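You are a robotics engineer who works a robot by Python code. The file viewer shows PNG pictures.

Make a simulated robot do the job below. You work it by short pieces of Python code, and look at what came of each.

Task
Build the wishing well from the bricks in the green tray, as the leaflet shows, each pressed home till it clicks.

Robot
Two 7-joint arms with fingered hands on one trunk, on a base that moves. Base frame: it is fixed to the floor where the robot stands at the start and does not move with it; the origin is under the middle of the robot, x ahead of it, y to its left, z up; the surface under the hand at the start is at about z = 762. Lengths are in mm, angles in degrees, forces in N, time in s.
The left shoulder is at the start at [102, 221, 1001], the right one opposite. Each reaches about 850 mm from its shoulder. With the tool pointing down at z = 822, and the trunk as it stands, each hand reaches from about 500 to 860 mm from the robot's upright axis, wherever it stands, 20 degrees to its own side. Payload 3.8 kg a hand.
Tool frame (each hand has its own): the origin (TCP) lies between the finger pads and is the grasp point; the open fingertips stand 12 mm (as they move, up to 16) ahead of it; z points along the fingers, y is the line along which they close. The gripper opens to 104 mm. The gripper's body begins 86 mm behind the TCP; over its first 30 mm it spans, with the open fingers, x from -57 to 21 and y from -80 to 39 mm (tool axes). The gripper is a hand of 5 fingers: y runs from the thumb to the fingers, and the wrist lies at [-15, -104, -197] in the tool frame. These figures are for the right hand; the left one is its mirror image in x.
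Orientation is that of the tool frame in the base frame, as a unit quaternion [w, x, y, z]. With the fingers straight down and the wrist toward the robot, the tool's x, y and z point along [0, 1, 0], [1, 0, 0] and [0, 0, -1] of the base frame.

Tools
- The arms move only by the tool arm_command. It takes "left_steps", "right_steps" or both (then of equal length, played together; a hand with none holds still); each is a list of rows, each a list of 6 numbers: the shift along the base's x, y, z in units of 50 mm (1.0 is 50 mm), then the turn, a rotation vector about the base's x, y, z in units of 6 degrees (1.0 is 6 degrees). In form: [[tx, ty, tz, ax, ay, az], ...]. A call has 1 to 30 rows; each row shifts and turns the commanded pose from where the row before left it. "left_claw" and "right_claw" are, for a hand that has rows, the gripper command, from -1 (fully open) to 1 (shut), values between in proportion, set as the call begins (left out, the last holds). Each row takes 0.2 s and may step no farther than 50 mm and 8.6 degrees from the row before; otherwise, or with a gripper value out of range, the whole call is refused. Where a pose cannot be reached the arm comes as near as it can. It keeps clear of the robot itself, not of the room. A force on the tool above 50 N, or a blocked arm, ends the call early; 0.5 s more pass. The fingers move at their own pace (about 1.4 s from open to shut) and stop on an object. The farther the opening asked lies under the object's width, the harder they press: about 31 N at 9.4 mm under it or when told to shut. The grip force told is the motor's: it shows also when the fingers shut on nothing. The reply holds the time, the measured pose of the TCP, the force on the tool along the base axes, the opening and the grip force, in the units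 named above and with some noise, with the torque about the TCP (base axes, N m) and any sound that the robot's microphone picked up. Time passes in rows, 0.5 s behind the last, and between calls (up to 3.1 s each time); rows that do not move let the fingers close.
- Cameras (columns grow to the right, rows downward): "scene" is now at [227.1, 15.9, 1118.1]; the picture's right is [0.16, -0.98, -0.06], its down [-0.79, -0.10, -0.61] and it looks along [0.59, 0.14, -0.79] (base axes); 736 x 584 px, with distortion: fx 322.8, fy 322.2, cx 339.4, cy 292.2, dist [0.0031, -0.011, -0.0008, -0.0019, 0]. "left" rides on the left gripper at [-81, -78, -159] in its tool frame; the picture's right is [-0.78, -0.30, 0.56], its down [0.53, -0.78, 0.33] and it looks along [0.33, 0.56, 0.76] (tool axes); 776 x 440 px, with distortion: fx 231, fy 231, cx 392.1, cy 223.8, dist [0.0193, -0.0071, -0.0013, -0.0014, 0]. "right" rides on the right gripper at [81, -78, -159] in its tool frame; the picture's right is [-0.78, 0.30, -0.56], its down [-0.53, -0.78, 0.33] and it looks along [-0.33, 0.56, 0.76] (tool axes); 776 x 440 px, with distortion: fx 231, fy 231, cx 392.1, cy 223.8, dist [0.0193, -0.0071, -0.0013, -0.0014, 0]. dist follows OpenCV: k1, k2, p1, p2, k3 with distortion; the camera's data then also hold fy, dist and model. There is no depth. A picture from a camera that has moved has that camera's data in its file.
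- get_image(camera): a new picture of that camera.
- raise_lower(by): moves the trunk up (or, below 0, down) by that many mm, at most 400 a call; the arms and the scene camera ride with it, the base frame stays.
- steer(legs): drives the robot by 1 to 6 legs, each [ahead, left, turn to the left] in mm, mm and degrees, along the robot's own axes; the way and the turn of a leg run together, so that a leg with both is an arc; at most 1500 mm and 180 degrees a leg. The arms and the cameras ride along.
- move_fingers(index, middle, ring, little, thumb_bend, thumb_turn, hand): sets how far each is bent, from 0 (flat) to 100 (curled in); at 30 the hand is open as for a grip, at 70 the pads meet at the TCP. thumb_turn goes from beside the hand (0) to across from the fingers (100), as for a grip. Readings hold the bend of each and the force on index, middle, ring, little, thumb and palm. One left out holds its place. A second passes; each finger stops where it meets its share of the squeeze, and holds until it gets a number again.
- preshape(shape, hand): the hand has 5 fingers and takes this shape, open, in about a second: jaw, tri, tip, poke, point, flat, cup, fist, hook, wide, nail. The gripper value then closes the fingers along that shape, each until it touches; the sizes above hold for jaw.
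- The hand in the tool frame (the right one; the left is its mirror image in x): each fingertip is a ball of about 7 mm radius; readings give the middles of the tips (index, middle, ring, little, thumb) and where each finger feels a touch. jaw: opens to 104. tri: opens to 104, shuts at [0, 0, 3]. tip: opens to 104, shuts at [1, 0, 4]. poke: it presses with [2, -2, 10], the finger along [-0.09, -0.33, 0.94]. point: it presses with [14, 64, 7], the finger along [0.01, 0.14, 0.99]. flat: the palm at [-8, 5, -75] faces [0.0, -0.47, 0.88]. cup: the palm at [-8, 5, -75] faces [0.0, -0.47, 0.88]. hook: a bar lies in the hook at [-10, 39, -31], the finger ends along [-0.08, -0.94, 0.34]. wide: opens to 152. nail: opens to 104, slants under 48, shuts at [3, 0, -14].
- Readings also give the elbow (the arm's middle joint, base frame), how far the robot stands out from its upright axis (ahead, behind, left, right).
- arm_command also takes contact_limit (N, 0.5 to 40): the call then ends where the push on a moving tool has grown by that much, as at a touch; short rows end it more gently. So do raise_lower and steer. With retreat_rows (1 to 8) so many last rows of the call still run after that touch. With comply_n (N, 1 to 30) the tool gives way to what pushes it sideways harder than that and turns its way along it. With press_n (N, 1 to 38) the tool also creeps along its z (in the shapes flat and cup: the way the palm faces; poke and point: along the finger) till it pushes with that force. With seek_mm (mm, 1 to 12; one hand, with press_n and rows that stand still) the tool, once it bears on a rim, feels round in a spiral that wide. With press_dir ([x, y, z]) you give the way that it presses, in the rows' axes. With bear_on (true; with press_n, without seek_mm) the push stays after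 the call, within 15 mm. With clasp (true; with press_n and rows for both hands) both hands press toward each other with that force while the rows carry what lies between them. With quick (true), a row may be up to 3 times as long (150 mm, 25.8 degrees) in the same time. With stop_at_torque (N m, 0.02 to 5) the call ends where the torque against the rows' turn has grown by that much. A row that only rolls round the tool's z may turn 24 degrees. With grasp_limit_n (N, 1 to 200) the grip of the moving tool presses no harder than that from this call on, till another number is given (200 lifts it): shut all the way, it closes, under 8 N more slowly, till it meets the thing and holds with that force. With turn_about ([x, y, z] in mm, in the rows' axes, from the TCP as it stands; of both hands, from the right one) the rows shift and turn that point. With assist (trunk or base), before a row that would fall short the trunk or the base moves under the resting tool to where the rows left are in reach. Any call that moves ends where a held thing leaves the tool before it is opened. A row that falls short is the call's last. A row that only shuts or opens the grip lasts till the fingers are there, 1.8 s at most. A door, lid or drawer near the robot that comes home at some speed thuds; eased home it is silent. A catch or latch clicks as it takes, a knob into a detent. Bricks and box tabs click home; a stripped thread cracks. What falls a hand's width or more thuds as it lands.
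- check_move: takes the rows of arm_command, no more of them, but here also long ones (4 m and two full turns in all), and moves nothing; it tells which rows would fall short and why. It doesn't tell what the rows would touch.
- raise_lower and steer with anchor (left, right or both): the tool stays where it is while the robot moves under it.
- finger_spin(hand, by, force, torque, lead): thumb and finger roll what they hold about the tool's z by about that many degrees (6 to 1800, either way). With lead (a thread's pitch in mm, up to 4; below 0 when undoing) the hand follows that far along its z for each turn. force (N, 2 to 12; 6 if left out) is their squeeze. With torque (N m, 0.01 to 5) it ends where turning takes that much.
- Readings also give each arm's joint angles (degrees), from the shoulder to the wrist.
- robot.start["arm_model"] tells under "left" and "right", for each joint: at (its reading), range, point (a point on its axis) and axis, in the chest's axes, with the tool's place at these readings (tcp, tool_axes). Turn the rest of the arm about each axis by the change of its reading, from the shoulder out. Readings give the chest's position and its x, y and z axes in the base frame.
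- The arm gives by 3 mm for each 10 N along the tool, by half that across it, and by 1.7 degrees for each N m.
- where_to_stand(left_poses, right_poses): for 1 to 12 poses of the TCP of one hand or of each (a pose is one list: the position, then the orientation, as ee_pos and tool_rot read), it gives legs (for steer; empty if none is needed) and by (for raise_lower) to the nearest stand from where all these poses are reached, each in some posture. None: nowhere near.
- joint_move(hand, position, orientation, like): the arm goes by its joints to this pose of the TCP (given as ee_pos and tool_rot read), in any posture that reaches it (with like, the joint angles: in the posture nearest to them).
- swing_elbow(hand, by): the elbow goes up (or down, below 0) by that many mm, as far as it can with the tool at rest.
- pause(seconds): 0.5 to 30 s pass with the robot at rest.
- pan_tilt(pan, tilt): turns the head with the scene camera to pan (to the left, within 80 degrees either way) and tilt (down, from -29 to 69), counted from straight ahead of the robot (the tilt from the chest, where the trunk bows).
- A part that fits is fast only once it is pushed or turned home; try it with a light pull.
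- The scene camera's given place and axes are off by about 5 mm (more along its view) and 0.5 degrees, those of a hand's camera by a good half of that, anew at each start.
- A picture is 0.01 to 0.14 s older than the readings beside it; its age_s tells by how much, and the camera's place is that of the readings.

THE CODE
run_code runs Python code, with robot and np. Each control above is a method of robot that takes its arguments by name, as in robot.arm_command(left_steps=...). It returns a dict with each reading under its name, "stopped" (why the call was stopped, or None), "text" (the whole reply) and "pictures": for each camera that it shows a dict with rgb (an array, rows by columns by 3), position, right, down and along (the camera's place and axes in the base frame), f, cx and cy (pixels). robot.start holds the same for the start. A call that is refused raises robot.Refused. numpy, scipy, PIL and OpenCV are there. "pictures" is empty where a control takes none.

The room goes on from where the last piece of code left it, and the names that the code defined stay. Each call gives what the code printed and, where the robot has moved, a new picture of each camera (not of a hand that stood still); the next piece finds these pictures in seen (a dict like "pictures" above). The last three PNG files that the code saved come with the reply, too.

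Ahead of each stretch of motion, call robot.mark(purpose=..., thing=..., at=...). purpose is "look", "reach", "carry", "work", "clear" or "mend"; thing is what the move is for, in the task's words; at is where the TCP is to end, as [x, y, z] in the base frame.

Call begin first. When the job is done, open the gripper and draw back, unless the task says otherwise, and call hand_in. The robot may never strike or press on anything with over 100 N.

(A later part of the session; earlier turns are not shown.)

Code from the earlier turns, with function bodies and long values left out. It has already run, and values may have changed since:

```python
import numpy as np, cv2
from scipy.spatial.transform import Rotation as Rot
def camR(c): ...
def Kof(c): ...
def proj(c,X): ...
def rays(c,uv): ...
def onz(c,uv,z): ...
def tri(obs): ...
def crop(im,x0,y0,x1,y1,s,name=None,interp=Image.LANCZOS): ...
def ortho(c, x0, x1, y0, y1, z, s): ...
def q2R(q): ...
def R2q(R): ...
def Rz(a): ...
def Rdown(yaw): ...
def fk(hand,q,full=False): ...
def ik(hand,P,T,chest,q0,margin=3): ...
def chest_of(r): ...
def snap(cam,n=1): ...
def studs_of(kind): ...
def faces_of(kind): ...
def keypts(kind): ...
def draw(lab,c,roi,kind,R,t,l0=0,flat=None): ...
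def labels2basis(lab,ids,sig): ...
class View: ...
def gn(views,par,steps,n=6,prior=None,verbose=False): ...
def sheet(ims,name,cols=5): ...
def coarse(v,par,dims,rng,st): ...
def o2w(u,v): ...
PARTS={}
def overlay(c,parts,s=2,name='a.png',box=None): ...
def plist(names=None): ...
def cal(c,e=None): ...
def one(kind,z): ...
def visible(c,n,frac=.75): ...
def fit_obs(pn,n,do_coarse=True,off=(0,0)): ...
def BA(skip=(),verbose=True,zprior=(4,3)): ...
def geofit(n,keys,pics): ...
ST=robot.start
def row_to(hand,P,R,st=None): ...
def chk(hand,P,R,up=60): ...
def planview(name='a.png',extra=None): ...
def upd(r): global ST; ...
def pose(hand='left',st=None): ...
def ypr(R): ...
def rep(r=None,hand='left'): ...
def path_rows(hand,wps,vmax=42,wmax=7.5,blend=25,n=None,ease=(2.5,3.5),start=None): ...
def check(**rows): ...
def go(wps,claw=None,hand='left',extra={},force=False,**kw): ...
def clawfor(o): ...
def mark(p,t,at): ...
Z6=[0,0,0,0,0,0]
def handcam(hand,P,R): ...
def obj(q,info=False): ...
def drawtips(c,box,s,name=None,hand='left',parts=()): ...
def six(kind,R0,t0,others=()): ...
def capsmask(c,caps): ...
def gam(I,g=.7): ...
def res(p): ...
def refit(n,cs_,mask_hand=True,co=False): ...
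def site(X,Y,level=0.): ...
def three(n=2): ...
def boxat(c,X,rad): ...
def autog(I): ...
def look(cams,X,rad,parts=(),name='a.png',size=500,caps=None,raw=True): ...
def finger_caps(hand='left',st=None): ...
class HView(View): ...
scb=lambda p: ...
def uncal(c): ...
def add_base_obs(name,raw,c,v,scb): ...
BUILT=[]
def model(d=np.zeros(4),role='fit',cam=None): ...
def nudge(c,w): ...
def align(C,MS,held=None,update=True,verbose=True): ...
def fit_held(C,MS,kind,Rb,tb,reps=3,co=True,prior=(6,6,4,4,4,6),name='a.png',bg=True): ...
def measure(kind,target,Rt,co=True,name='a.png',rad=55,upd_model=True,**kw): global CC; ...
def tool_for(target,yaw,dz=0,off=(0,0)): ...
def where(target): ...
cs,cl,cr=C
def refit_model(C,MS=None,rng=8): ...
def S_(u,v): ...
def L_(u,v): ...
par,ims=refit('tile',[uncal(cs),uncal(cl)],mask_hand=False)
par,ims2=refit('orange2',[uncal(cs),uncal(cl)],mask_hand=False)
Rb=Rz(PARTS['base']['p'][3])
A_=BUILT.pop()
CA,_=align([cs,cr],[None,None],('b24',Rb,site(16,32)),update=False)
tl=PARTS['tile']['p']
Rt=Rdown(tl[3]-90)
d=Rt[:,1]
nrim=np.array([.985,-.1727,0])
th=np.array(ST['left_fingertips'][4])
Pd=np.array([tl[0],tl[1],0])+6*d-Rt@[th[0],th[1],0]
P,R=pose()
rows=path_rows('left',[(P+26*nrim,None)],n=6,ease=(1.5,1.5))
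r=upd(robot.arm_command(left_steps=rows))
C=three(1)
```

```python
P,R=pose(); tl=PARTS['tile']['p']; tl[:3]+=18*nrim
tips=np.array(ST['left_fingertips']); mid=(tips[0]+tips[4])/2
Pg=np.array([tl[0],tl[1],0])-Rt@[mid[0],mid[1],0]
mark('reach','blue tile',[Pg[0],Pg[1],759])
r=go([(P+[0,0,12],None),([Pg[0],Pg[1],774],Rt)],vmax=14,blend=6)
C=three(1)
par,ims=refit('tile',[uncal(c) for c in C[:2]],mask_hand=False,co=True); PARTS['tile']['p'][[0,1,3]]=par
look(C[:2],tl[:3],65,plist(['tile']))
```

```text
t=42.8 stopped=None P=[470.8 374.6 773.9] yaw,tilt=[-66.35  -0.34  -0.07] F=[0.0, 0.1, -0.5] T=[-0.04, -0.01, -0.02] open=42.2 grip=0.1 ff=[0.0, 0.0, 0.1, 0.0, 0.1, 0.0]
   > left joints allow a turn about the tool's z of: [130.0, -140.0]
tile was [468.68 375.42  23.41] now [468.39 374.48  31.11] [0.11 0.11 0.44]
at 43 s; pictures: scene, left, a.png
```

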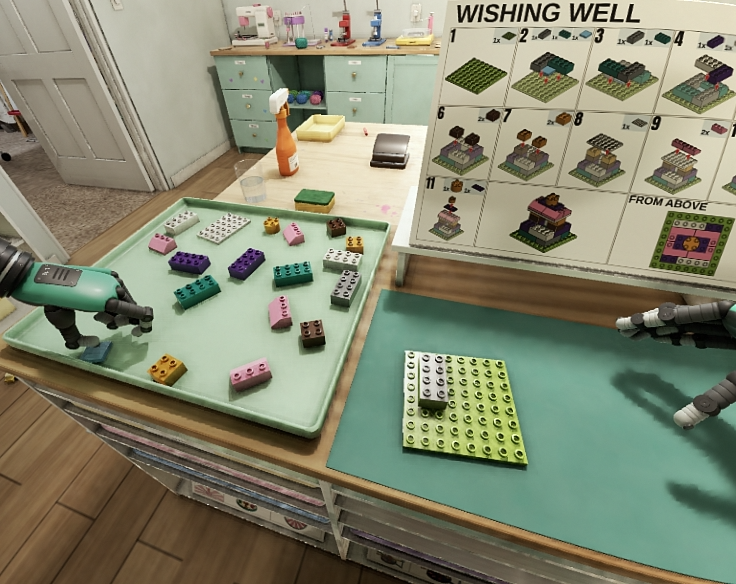

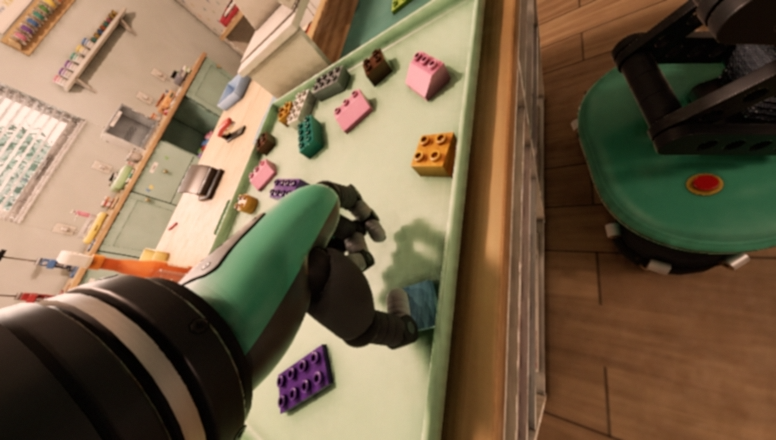

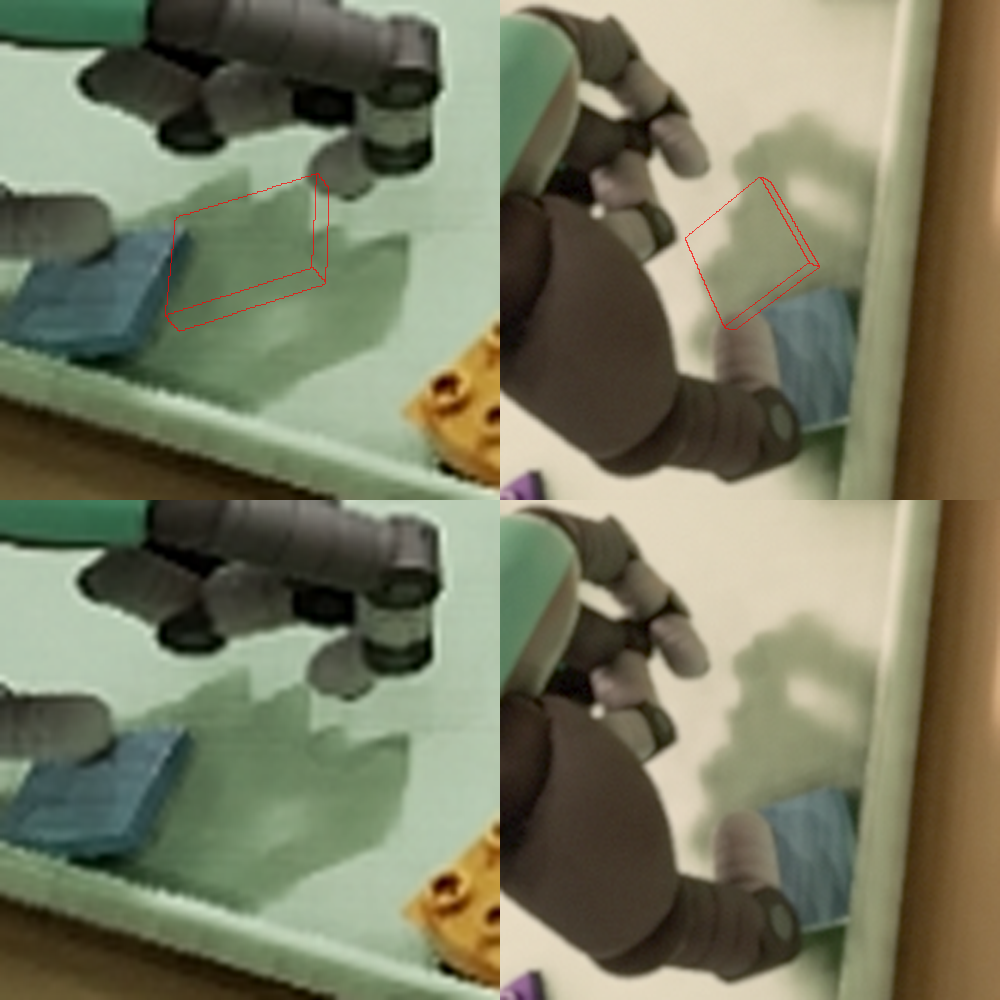

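```python
r=upd(robot.pause(seconds=0.5)); rep(r)
C=three(1); P,R=pose(); Xt=P+R@[0,-29,-5]
look(C,Xt,45,[('tile',Rz(20),np.array([Xt[0],Xt[1],767.3]))])
```

```text
t=43.3 stopped=None P=[470.8 374.6 773.8] yaw,tilt=[-66.35  -0.22  -0.05] F=[-1.2, 1.0, -0.1] T=[0.01, 0.0, 0.01] open=42.2 grip=0.1 ff=[0.0, 0.0, 0.0, 0.0, 0.0, 0.0]
   > left_mean force: [-0.18, 0.1, -0.56]
   > right_mean force: [-0.1, 0.0, -0.01]
at 43 s; pictures: scene, a.png
```

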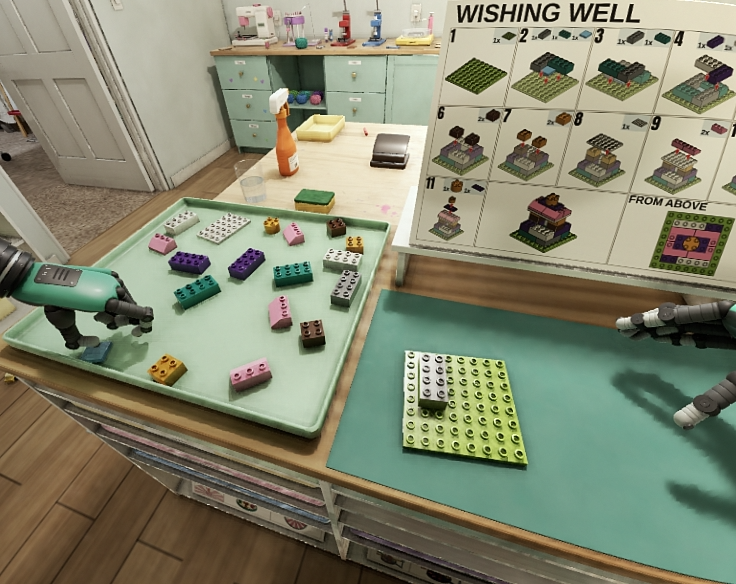

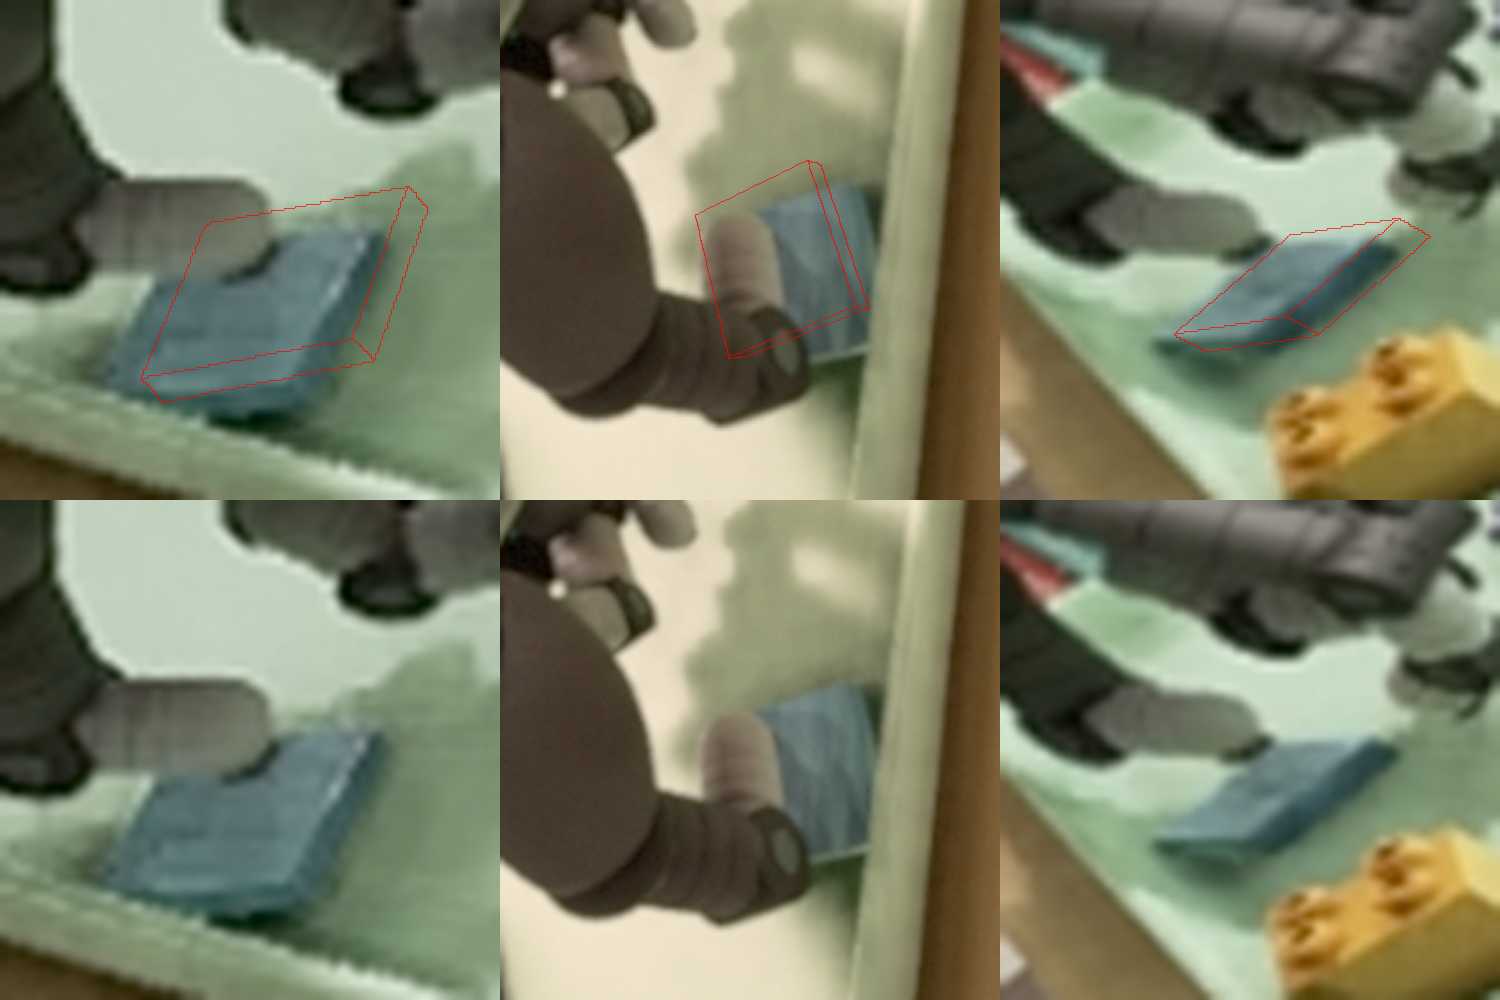

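```python
bxs=[boxat(c,Xt,45) for c in C]
def B_(i,u,v):
    bx=bxs[i]; s=500/(bx[2]-bx[0]); return (bx[0]+(u-500*i)/s-.5,bx[1]+(v-500)/s-.5)
for nm,o in [('far right top',[(0,372,728),(1,842,683),(2,1372,738)]),('near right top',[(0,288,880),(2,1245,838)]),('near left top',[(0,103,885),(2,1152,845)])]:
    X,e=tri([(C[i],B_(i,u,v)) for i,u,v in o]); print(nm,X,R.T@(X-P),e)
C=three(3)
ims=[]
for c in C:
    bx=boxat(c,Xt,38); ims.append(autog(crop(c['rgb'],*bx,520/(bx[2]-bx[0])+1e-6))[:520,:520])
sheet(ims,'a.png',3)
```

```text
far right top [461.78 385.98 772.46] [ -3.7  -14.05   1.29] [array([0.3, 5.5]), array([-23. ,   0.6]), array([-4.6,  4.9])]
near right top [442.73 388.19 771.72] [-20.25 -23.72   2.  ] [array([ 0. , -0.3]), array([-0. ,  0.2])]
near left top [436.4  415.34 772.88] [-15.16 -51.12   0.73] [array([-0.1,  0.7]), array([ 0. , -0.5])]
at 43 s; pictures: a.png
```

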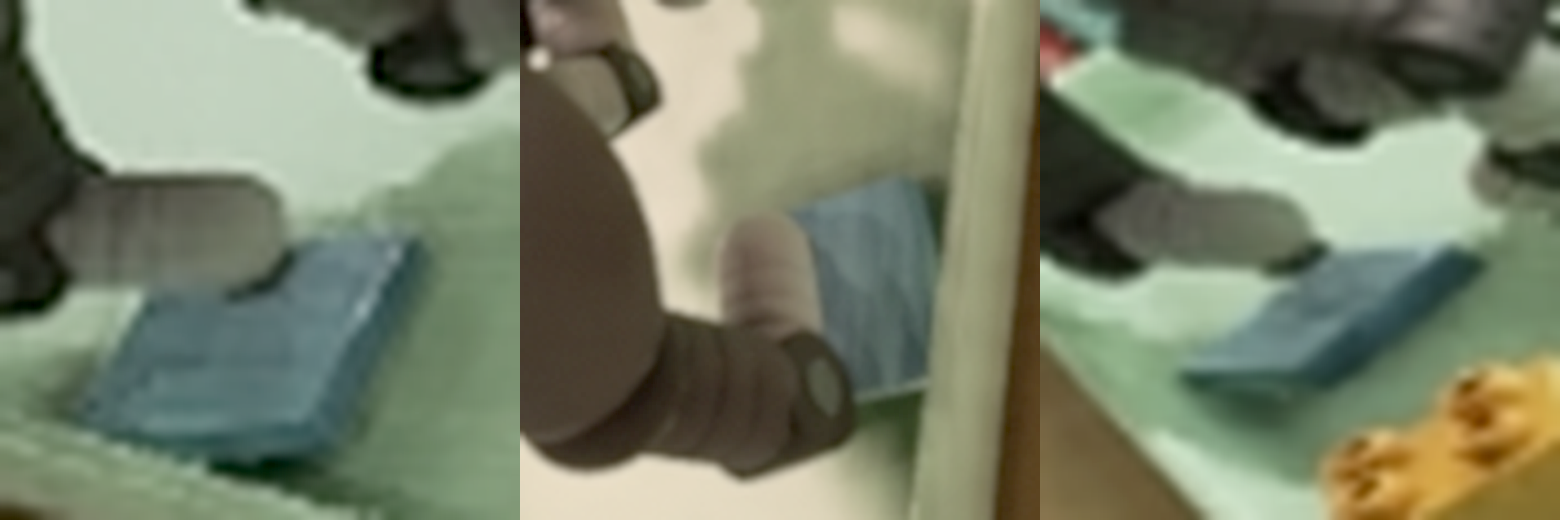

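```python
_fc=finger_caps
def finger_caps(hand='left',st=None):
    st=st or ST
    if st[hand+'_shape']!='nail': return _fc(hand,st)
    P,R=pose(hand,st); T=np.array(st[hand+'_fingertips']); caps=[]
    t=T[0]; k1=t+[0,14,-6]; k2=t+[0,26,-29]; caps+=[(t,k1,7.5,8.5),(k1,k2,8.5,10),(k2,np.array([-6,25,-88]),10,12)]
    for t in T[1:4]: caps+=[(t,t+[0,20,10],8,9),(t+[0,20,10],t+[0,42,2],9,11),(t+[0,42,2],np.array([t[0],22,-88]),11,12)]
    t=T[4]; k1=t+[0,-22,-6.5]; k2=np.array([0,t[1]*.5-36,-60]); k3=np.array([0,-42,-110])
    caps+=[(t,k1,8,10),(k1,k2,10.5,13),(k2+[0,0,-14],k3,22,26)]
    caps+=[(np.array([x,22,-92]),np.array([x,-25,-150]),15,30) for x in(-8,15,38)]
    return [(P+R@a,P+R@b,ra,rb) for a,b,ra,rb in caps]
PARTS['tile']['p']=np.array([455.2,405.4,767.3,13.])
par,ims=refit('tile',[uncal(c) for c in C]); PARTS['tile']['p'][[0,1,3]]=par
look(C,Xt,50,plist(['tile']),caps=finger_caps(),raw=False); sheet(ims,'b.png',3)
```

```text
tile was [455.2 405.4  13. ] now [455.05 404.93   9.08] [0.07 0.07 0.29]
at 43 s; pictures: a.png, b.png
```

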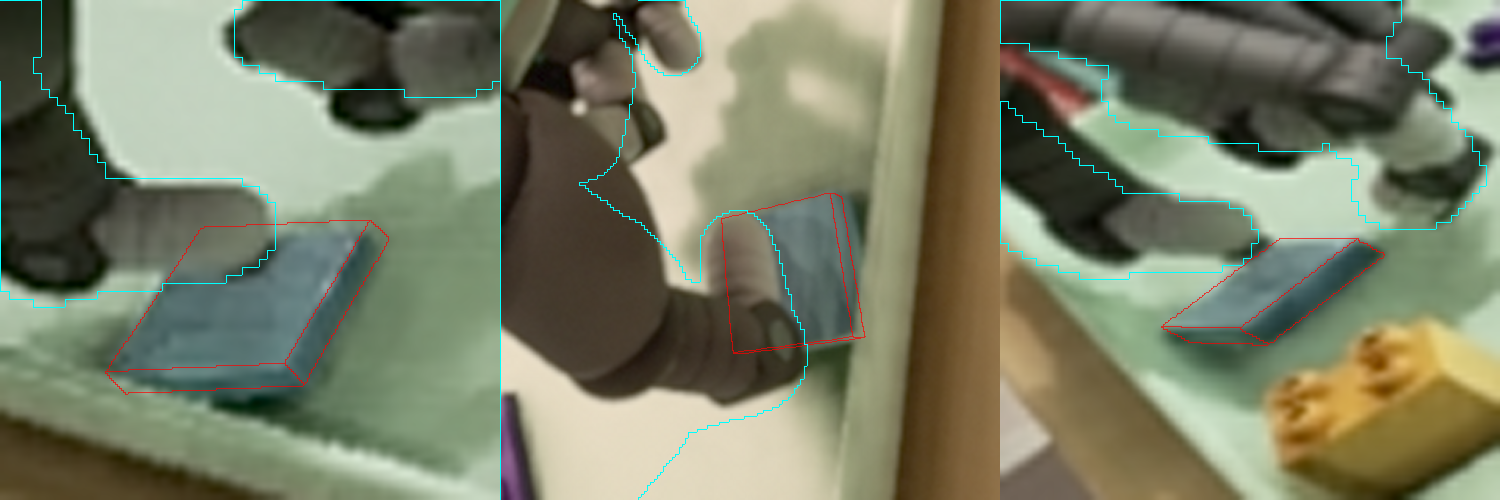

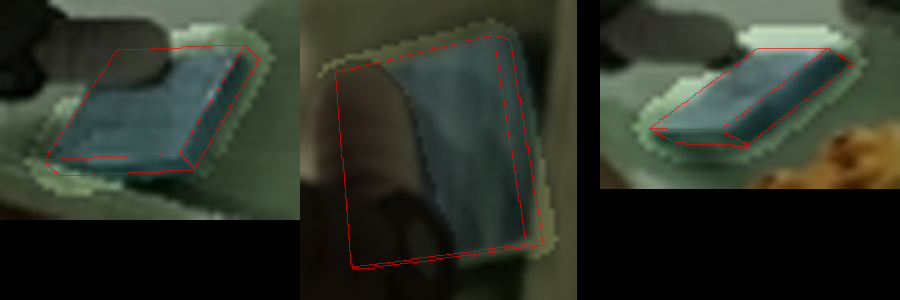

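```python
tl=PARTS['tile']['p']; Rt=Rdown(-83)
Pg=np.array([tl[0],tl[1],0])+1.5*nrim-Rt@[mid[0],mid[1],0]
mark('mend','blue tile',[Pg[0],Pg[1],759])
r=go([([Pg[0],Pg[1],774],Rt)],vmax=14,wmax=6)
C=three(2)
par,ims=refit('tile',[uncal(c) for c in C]); PARTS['tile']['p'][[0,1,3]]=par
look(C,tl[:3],65,plist(['tile']))
```

```text
t=44.9 stopped=None P=[458.3 404.8 774.5] yaw,tilt=[-83.    -0.09  -0.35] F=[-0.4, -1.1, -0.3] T=[-0.01, 0.02, 0.02] open=42.2 grip=0.0 ff=[0.0, 0.0, 0.1, 0.0, 0.0, 0.1]
   > left joints allow a turn about the tool's z of: [110.0, -70.0]
tile was [455.05 404.93   9.08] now [450.75 408.37  -2.  ] [0.04 0.05 0.24]
at 45 s; pictures: scene, left, a.png
```

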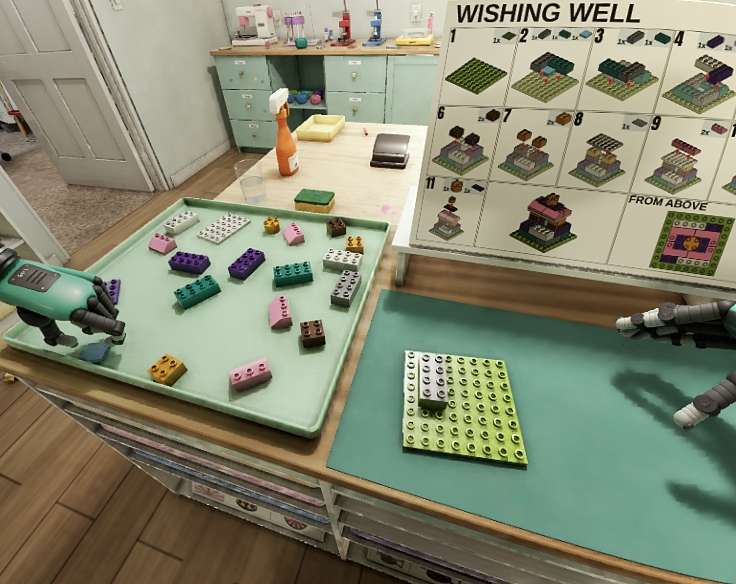

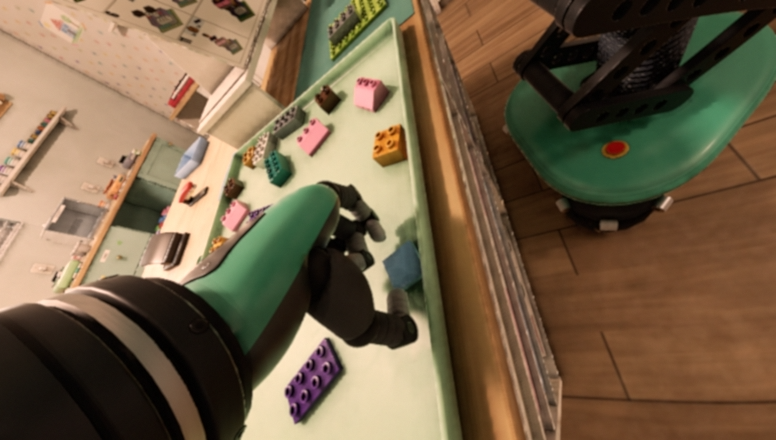

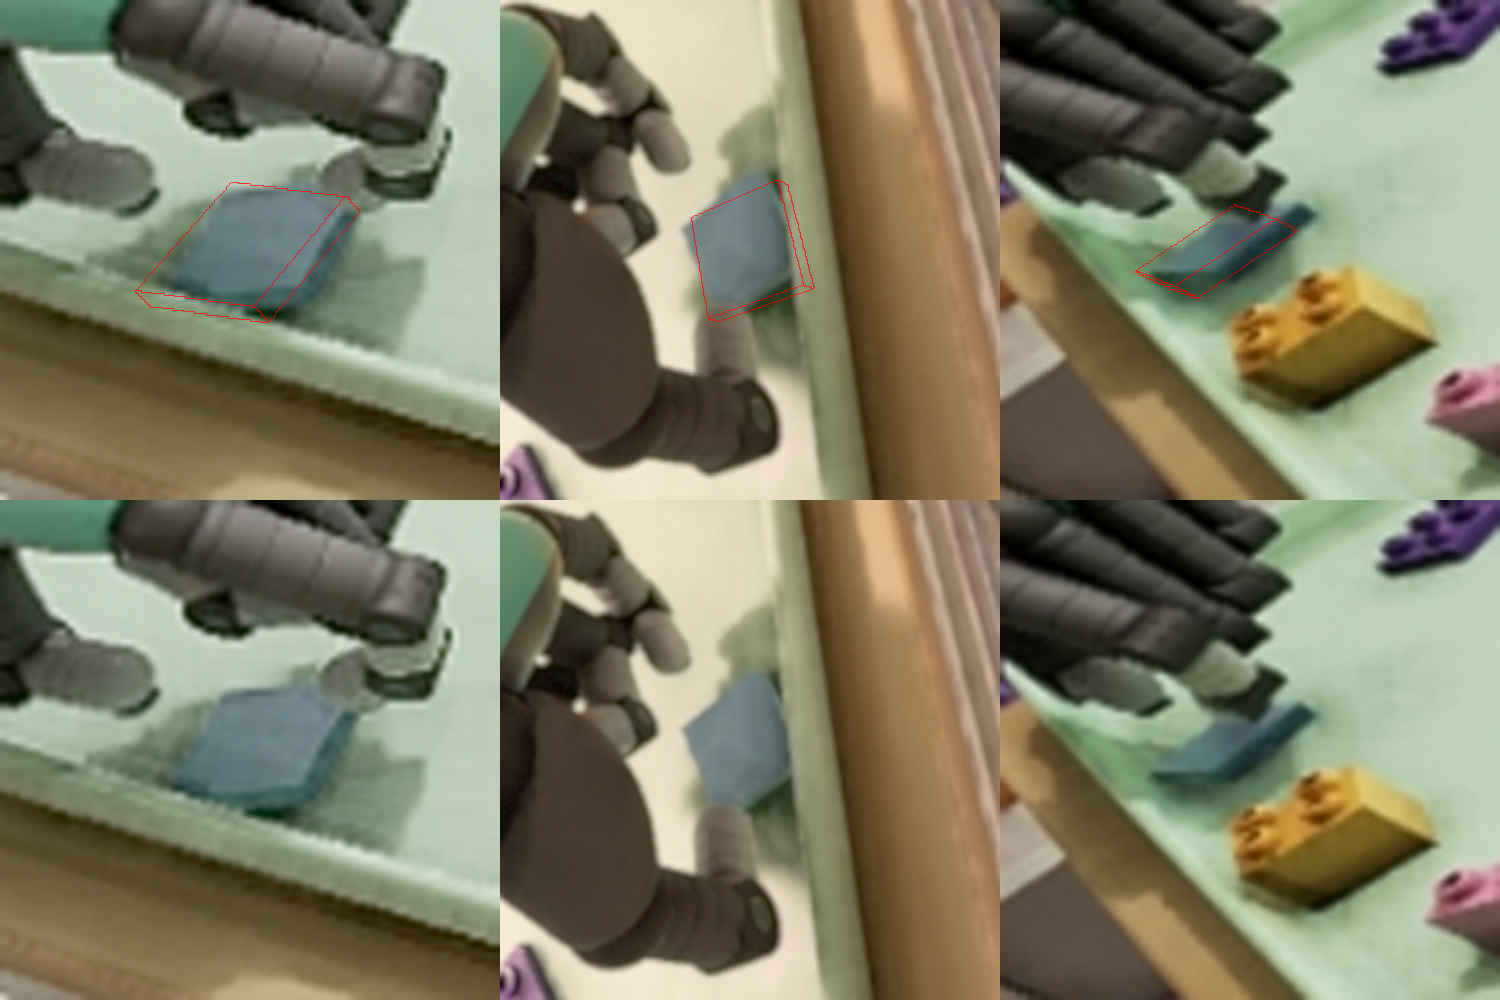

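```python
def chroma(c,gain=400):
    I=c['rgb']+12; s=I.sum(-1,keepdims=True); return dict(c,rgb=(I/s-1/3)*gain*2+128)
def rimcaps():
    a=np.array([451,378.5,783])-29*nrim; e=np.array([.1727,.985,0]); return [(a-nrim*6+e*u-[0,0,2],a-nrim*6+e*(u+40)-[0,0,2],7.5,7.5) for u in range(-160,120,40)]
caps=finger_caps()+rimcaps(); Cc=[chroma(c) for c in C]; MS=[capsmask(c,caps) for c in C]
par=np.array([455.2,405.4,13.]); sc_=one('tile',767.3)
for k in range(3):
    vs=[View(c,sc_,par,mask=m,shadow=False) for c,m in zip(Cc,MS)]; par,sd=gn(vs,par,[.4,.4,1.2],n=5); print(par,sd)
PARTS['tile']['p']=np.array([par[0],par[1],767.3,par[2]])
look(C,PARTS['tile']['p'][:3],45,plist(['tile']),raw=False); sheet([v.show(par,400) for v in vs],'b.png',3)
```

```text
[451.6  405.76  12.9 ] [0.05 0.04 0.2 ]
[451.34 405.8   13.19] [0.05 0.04 0.18]
[451.33 405.74  13.19] [0.05 0.04 0.18]
at 45 s; pictures: a.png, b.png
```

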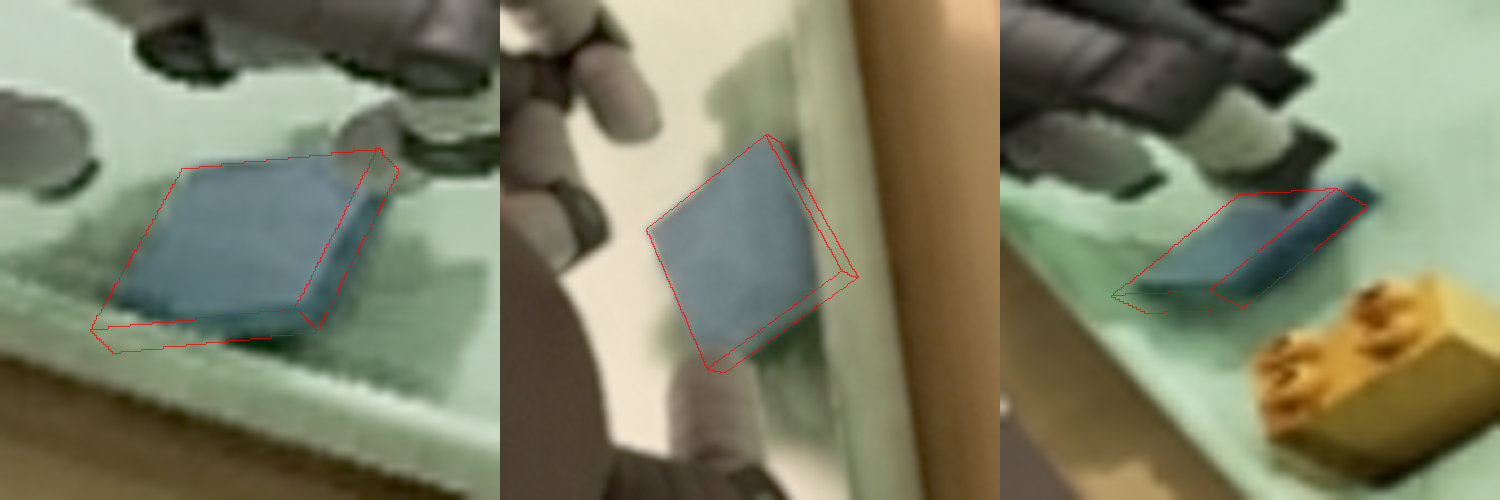

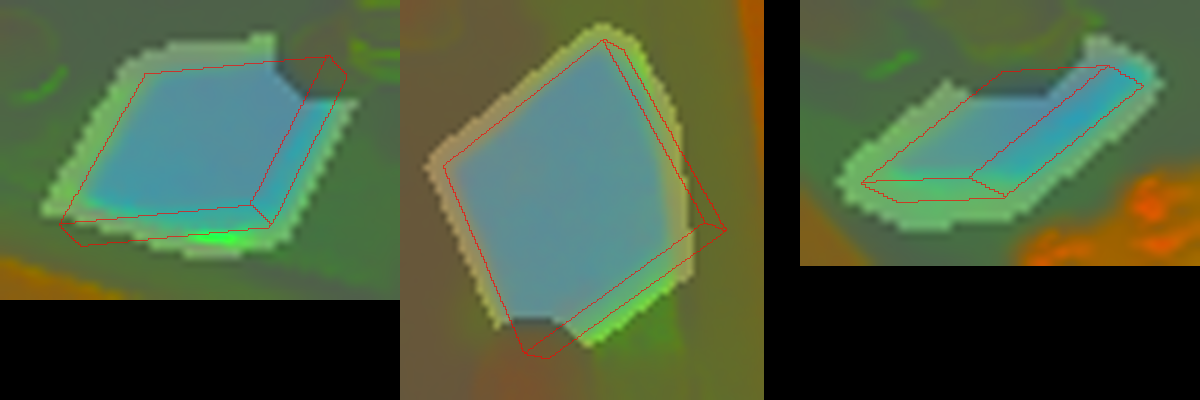

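```python
P,R=pose(); Rt=Rdown(-80)
Pg=np.array([456.0,405.3,0])-Rt@[mid[0],mid[1],0]
mark('reach','blue tile',[Pg[0],Pg[1],759])
r=go([([Pg[0],Pg[1],762.5],Rt)],n=4,extra=dict(contact_limit=3))
r=upd(robot.arm_command(left_steps=[Z6]*2,press_n=3)); rep(r); print(r['left_fingertips'])
C=three(1); look(C,PARTS['tile']['p'][:3],60,[('tile',Rz(13),np.array([454,405.3,767.3]))])
```

```text
t=46.3 stopped=None P=[456.3 404.2 761.2] yaw,tilt=[-79.9   -0.14   0.33] F=[0.0, -0.9, -0.3] T=[-0.02, -0.02, -0.02] open=42.2 grip=0.1 ff=[0.0, 0.0, 0.0, 0.1, 0.0, 0.0]
   > left joints allow a turn about the tool's z of: [120.0, -60.0]
t=47.0 stopped=None P=[456.7 404.1 759.1] yaw,tilt=[-79.9   -0.03   0.34] F=[0.0, -0.1, 0.7] T=[-0.02, 0.02, 0.05] open=42.3 grip=0.1 ff=[0.1, 0.0, 0.1, 0.0, 0.1, 0.0]
   > left_mean force: [-0.1, -0.33, -0.04]
   > right_mean force: [0.0, -0.12, -0.07]
   > left joints allow a turn about the tool's z of: [120.0, -60.0]
[[-1.2, 28.2, -14.3], [8.9, -3.4, -47.0], [25.2, -6.6, -55.1], [35.8, -8.0, -60.7], [-1.5, -29.5, -15.5]]
at 47 s; pictures: scene, left, a.png
```

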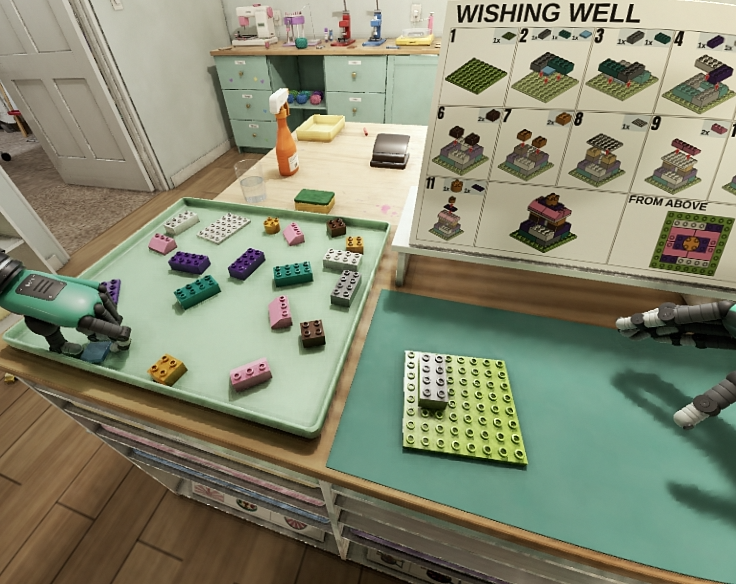

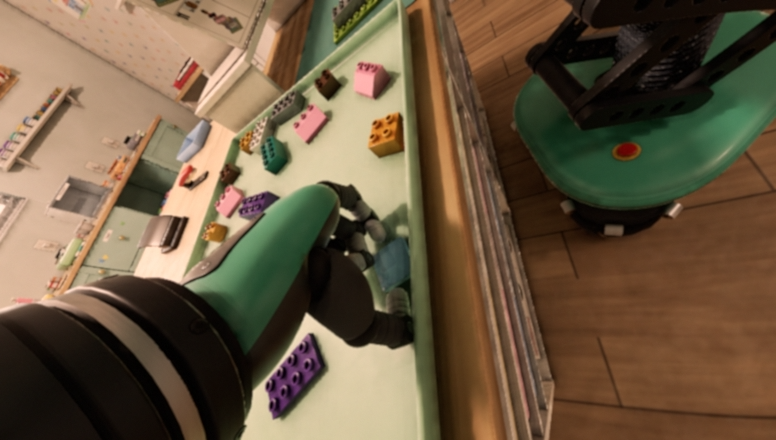

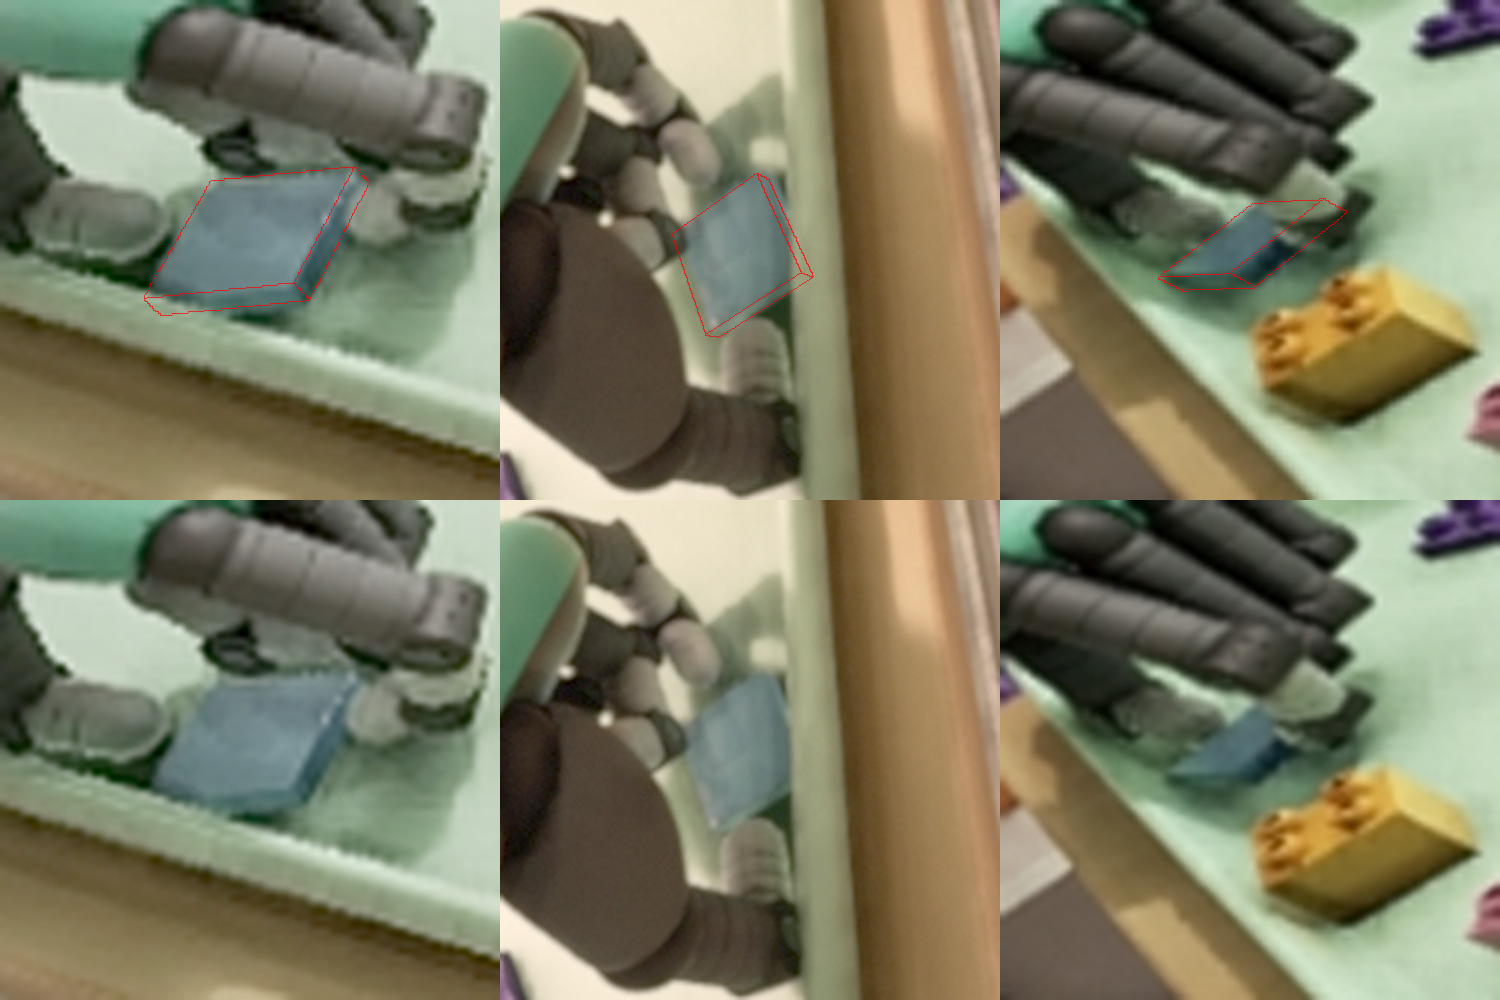

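```python
r=upd(robot.arm_command(left_steps=[Z6]*3,press_n=3)); rep(r)
r=upd(robot.arm_command(left_steps=[Z6],left_claw=1,grasp_limit_n=5,press_n=3)); rep(r); print(r['left_fingertips'])
mark('carry','blue tile',site(0,0)+[0,0,-4])
r=upd(robot.arm_command(left_steps=[[0,0,.16,0,0,0]]*4)); rep(r); print(r['left_fingertips'])
P,R=pose(); C=three(1); Xt=P+R@[-1,0,-8]; look(C,Xt,50,[('tile',Rz(10),Xt)])
```

```text
t=47.7 stopped=None P=[456.3 404.  759.5] yaw,tilt=[-79.9   -0.14   0.33] F=[0.3, 0.0, 3.1] T=[-0.04, 0.0, 0.02] open=43.1 grip=0.0 ff=[0.4, 0.0, 0.0, 0.0, 0.0, 0.1]
   > left_mean force: [0.0, -0.56, 2.29]
   > left_touch: [[-5.0, 25.3, -6.6], -, -, -, -]
   > right_mean force: [0.19, -0.22, 0.1]
   > left joints allow a turn about the tool's z of: [120.0, -60.0]
t=48.4 stopped=None P=[457.1 403.9 759.2] yaw,tilt=[-79.9   -0.14   0.33] F=[2.3, -0.9, 4.0] T=[-0.08, 0.03, 0.04] open=32.2 grip=0.0 ff=[0.6, 0.1, 0.1, 0.1, 0.1, 0.1]
   > left_touch: [[-5.9, 17.0, -8.3], -, -, -, -]
   > left joints allow a turn about the tool's z of: [120.0, -60.0]
[[-1.2, 21.4, -13.8], [8.9, -3.4, -47.0], [25.2, -6.6, -55.1], [35.8, -8.0, -60.7], [-2.4, -23.2, -15.6]]
t=49.7 stopped=None P=[456.3 404.1 789.4] yaw,tilt=[-79.9   -0.03   0.34] F=[-0.6, 0.1, 0.2] T=[-0.07, 0.02, -0.01] open=18.0 grip=0.0 ff=[0.0, 0.0, 0.0, 0.0, 0.0, 0.0]
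   > left joints allow a turn about the tool's z of: [110.0, -70.0]
[[-3.8, 5.7, -14.1], [8.5, -3.2, -48.7], [25.3, -6.8, -56.1], [36.0, -8.9, -61.5], [-1.2, -25.4, -15.2]]
at 50 s; pictures: scene, left, a.png
```

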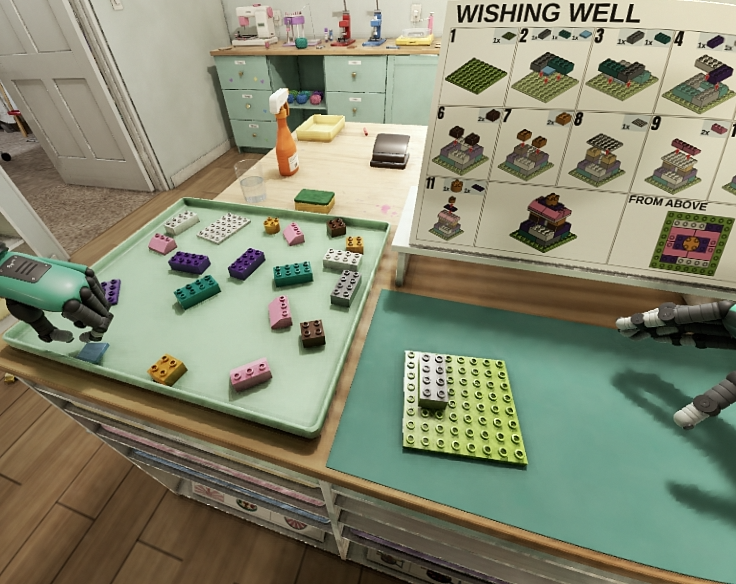

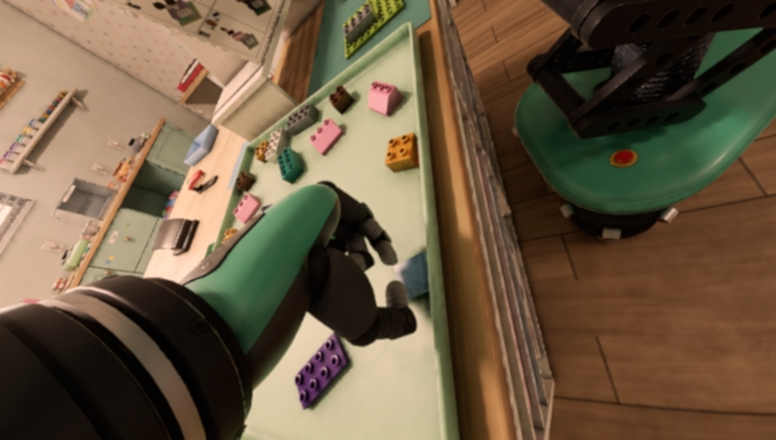

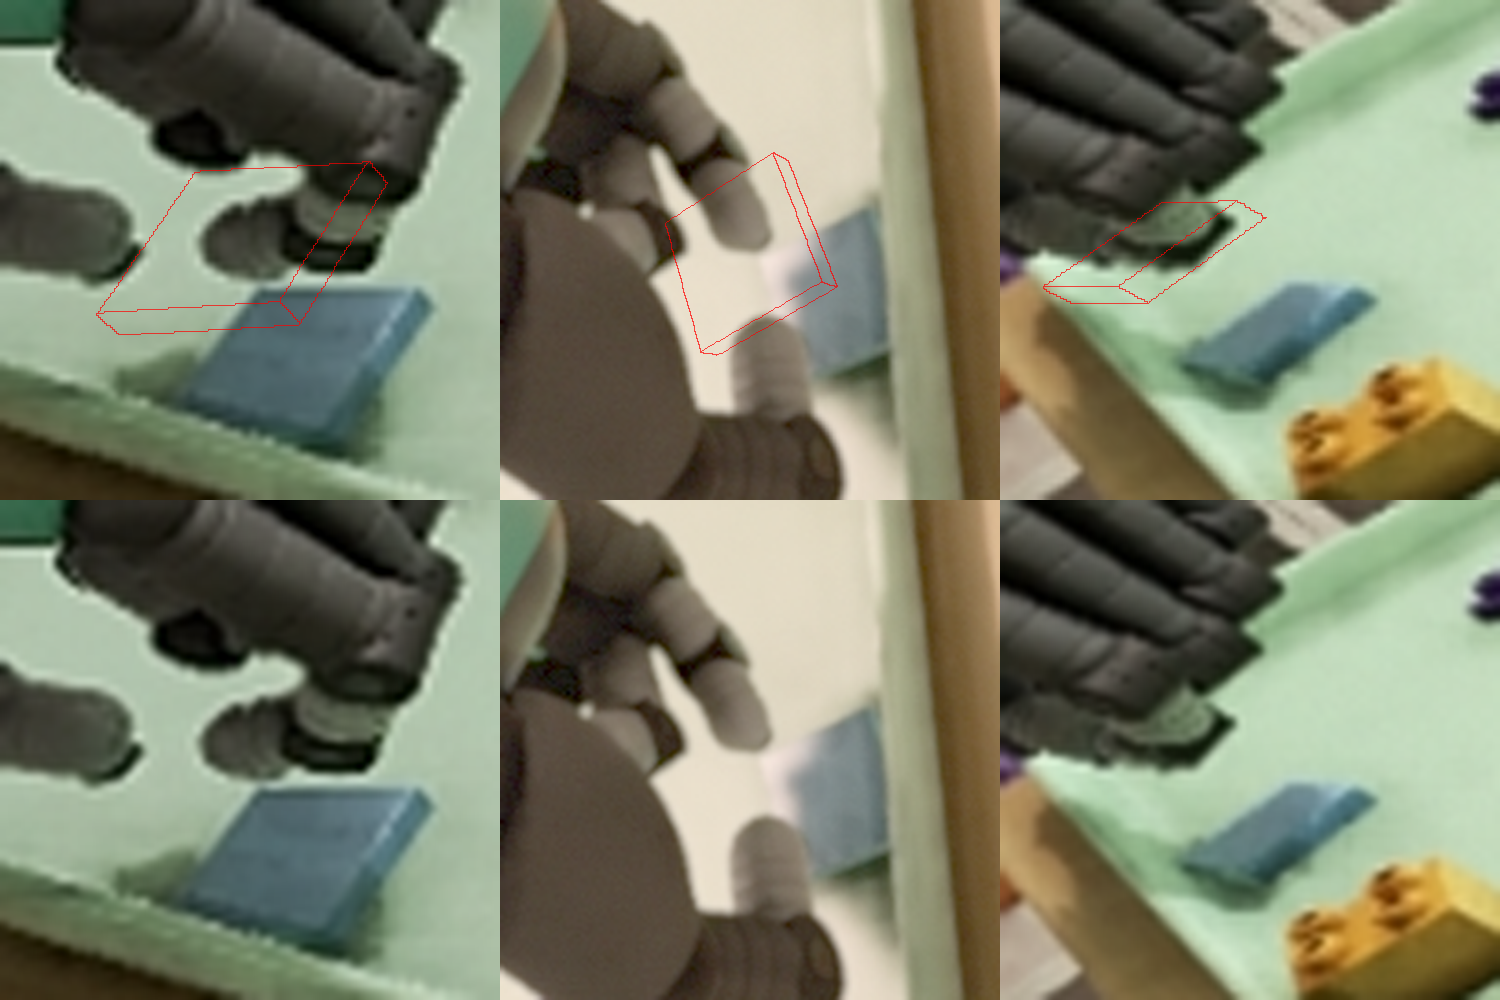

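```python
bxs=[boxat(c,Xt,50) for c in C]
cor=[]
for nm,o in [('far right top',[(0,415,788),(2,1358,786)]),('far left top',[(0,258,790),(2,1292,783)])]:
    X,e=tri([(C[i],B_(i,u,v)) for i,u,v in o]); X2=onz(C[0],B_(*o[0]),773.3); print(nm,X,X2,e); cor.append(X2)
print(onz(C[0],B_(0,322,928),773.3),onz(C[1],B_(1,762,760),773.3),onz(C[1],B_(1,815,872),773.3),onz(C[1],B_(1,872,708),773.3))
e=cor[1]-cor[0]; yw=np.degrees(np.arctan2(e[1],e[0]))-90; ctr=(cor[0]+cor[1])/2-Rz(yw)@[15.3,0,0]; print(ctr,yw)
look(C,Xt,50,[('tile',Rz(yw),np.array([ctr[0],ctr[1],767.3]))],raw=False)
```

```text
far right top [470.48 399.43 770.61] [467.62 395.84 773.3 ] [array([ 0.1, -0.6]), array([-0. ,  0.5])]
far left top [466.85 429.93 770.41] [464.12 426.   773.3 ] [array([ 0. , -0.5]), array([-0. ,  0.4])]
[436.96 392.41 773.3 ] [467.23 396.14 773.3 ] [458.4  425.94 773.3 ] [435.42 393.77 773.3 ]
[450.67 409.15 773.3 ] 6.622256370732472
at 50 s; pictures: a.png
```

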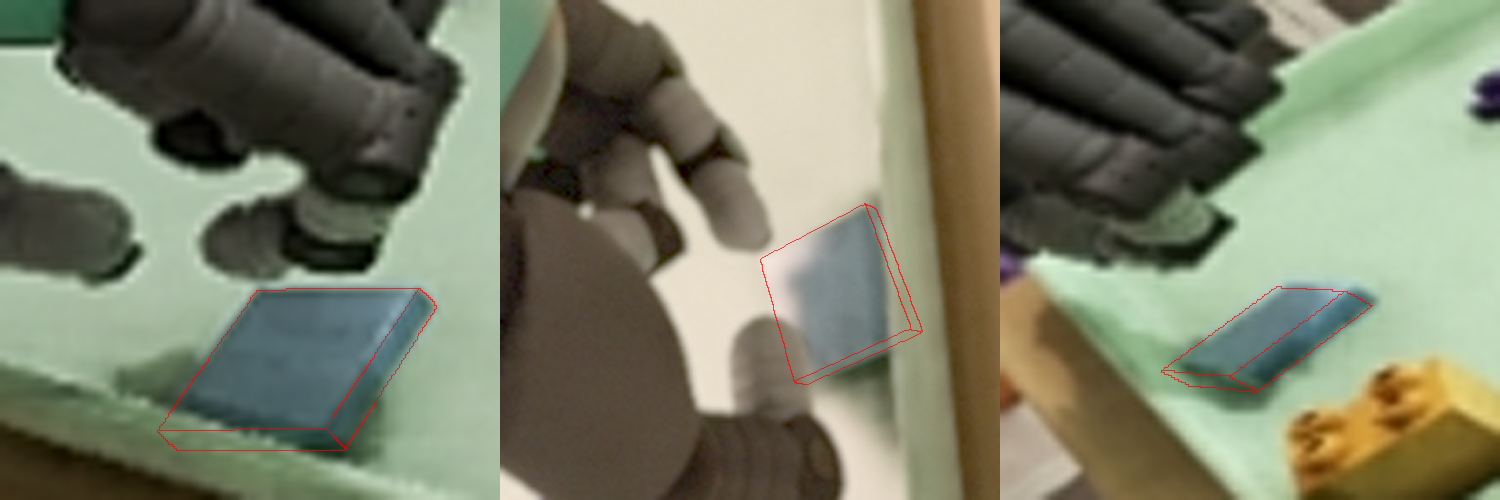

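```python
Rt=Rdown(-85.5)@Rot.from_euler('x',-1.0,degrees=True).as_matrix()
print('tip heights',(Rt@tips[[0,4]].T)[2])
Pg=np.array([451.3,409.5,0])+2.5*nrim-np.r_[(Rt@(mid+[0,0,7]))[:2],0]
mark('mend','blue tile',[Pg[0],Pg[1],759])
rows=path_rows('left',[([Pg[0],Pg[1],778],Rt),([Pg[0],Pg[1],761.5],Rt)],n=8,blend=4)
r=upd(robot.arm_command(left_steps=rows,left_claw=clawfor(42),grasp_limit_n=200,contact_limit=4)); rep(r); print(r['left_fingertips'])
C=three(1); look(C,Xt,50,[('tile',Rz(yw),np.array([451.3,409.5,767.3]))],raw=False)
```

```text
tip heights [14.79 14.98]
t=52.1 stopped=None P=[455.5 408.5 761.7] yaw,tilt=[-85.64  -0.8   -0.15] F=[-0.5, 0.0, 0.6] T=[0.0, -0.03, 0.02] open=41.8 grip=0.1 ff=[0.0, 0.0, 0.0, 0.1, 0.0, 0.1]
   > left joints allow a turn about the tool's z of: [110.0, -70.0]
[[-0.9, 27.8, -14.4], [9.3, -3.6, -46.9], [25.7, -6.8, -55.3], [36.0, -8.9, -61.5], [-1.0, -28.9, -15.4]]
at 52 s; pictures: scene, left, a.png
```

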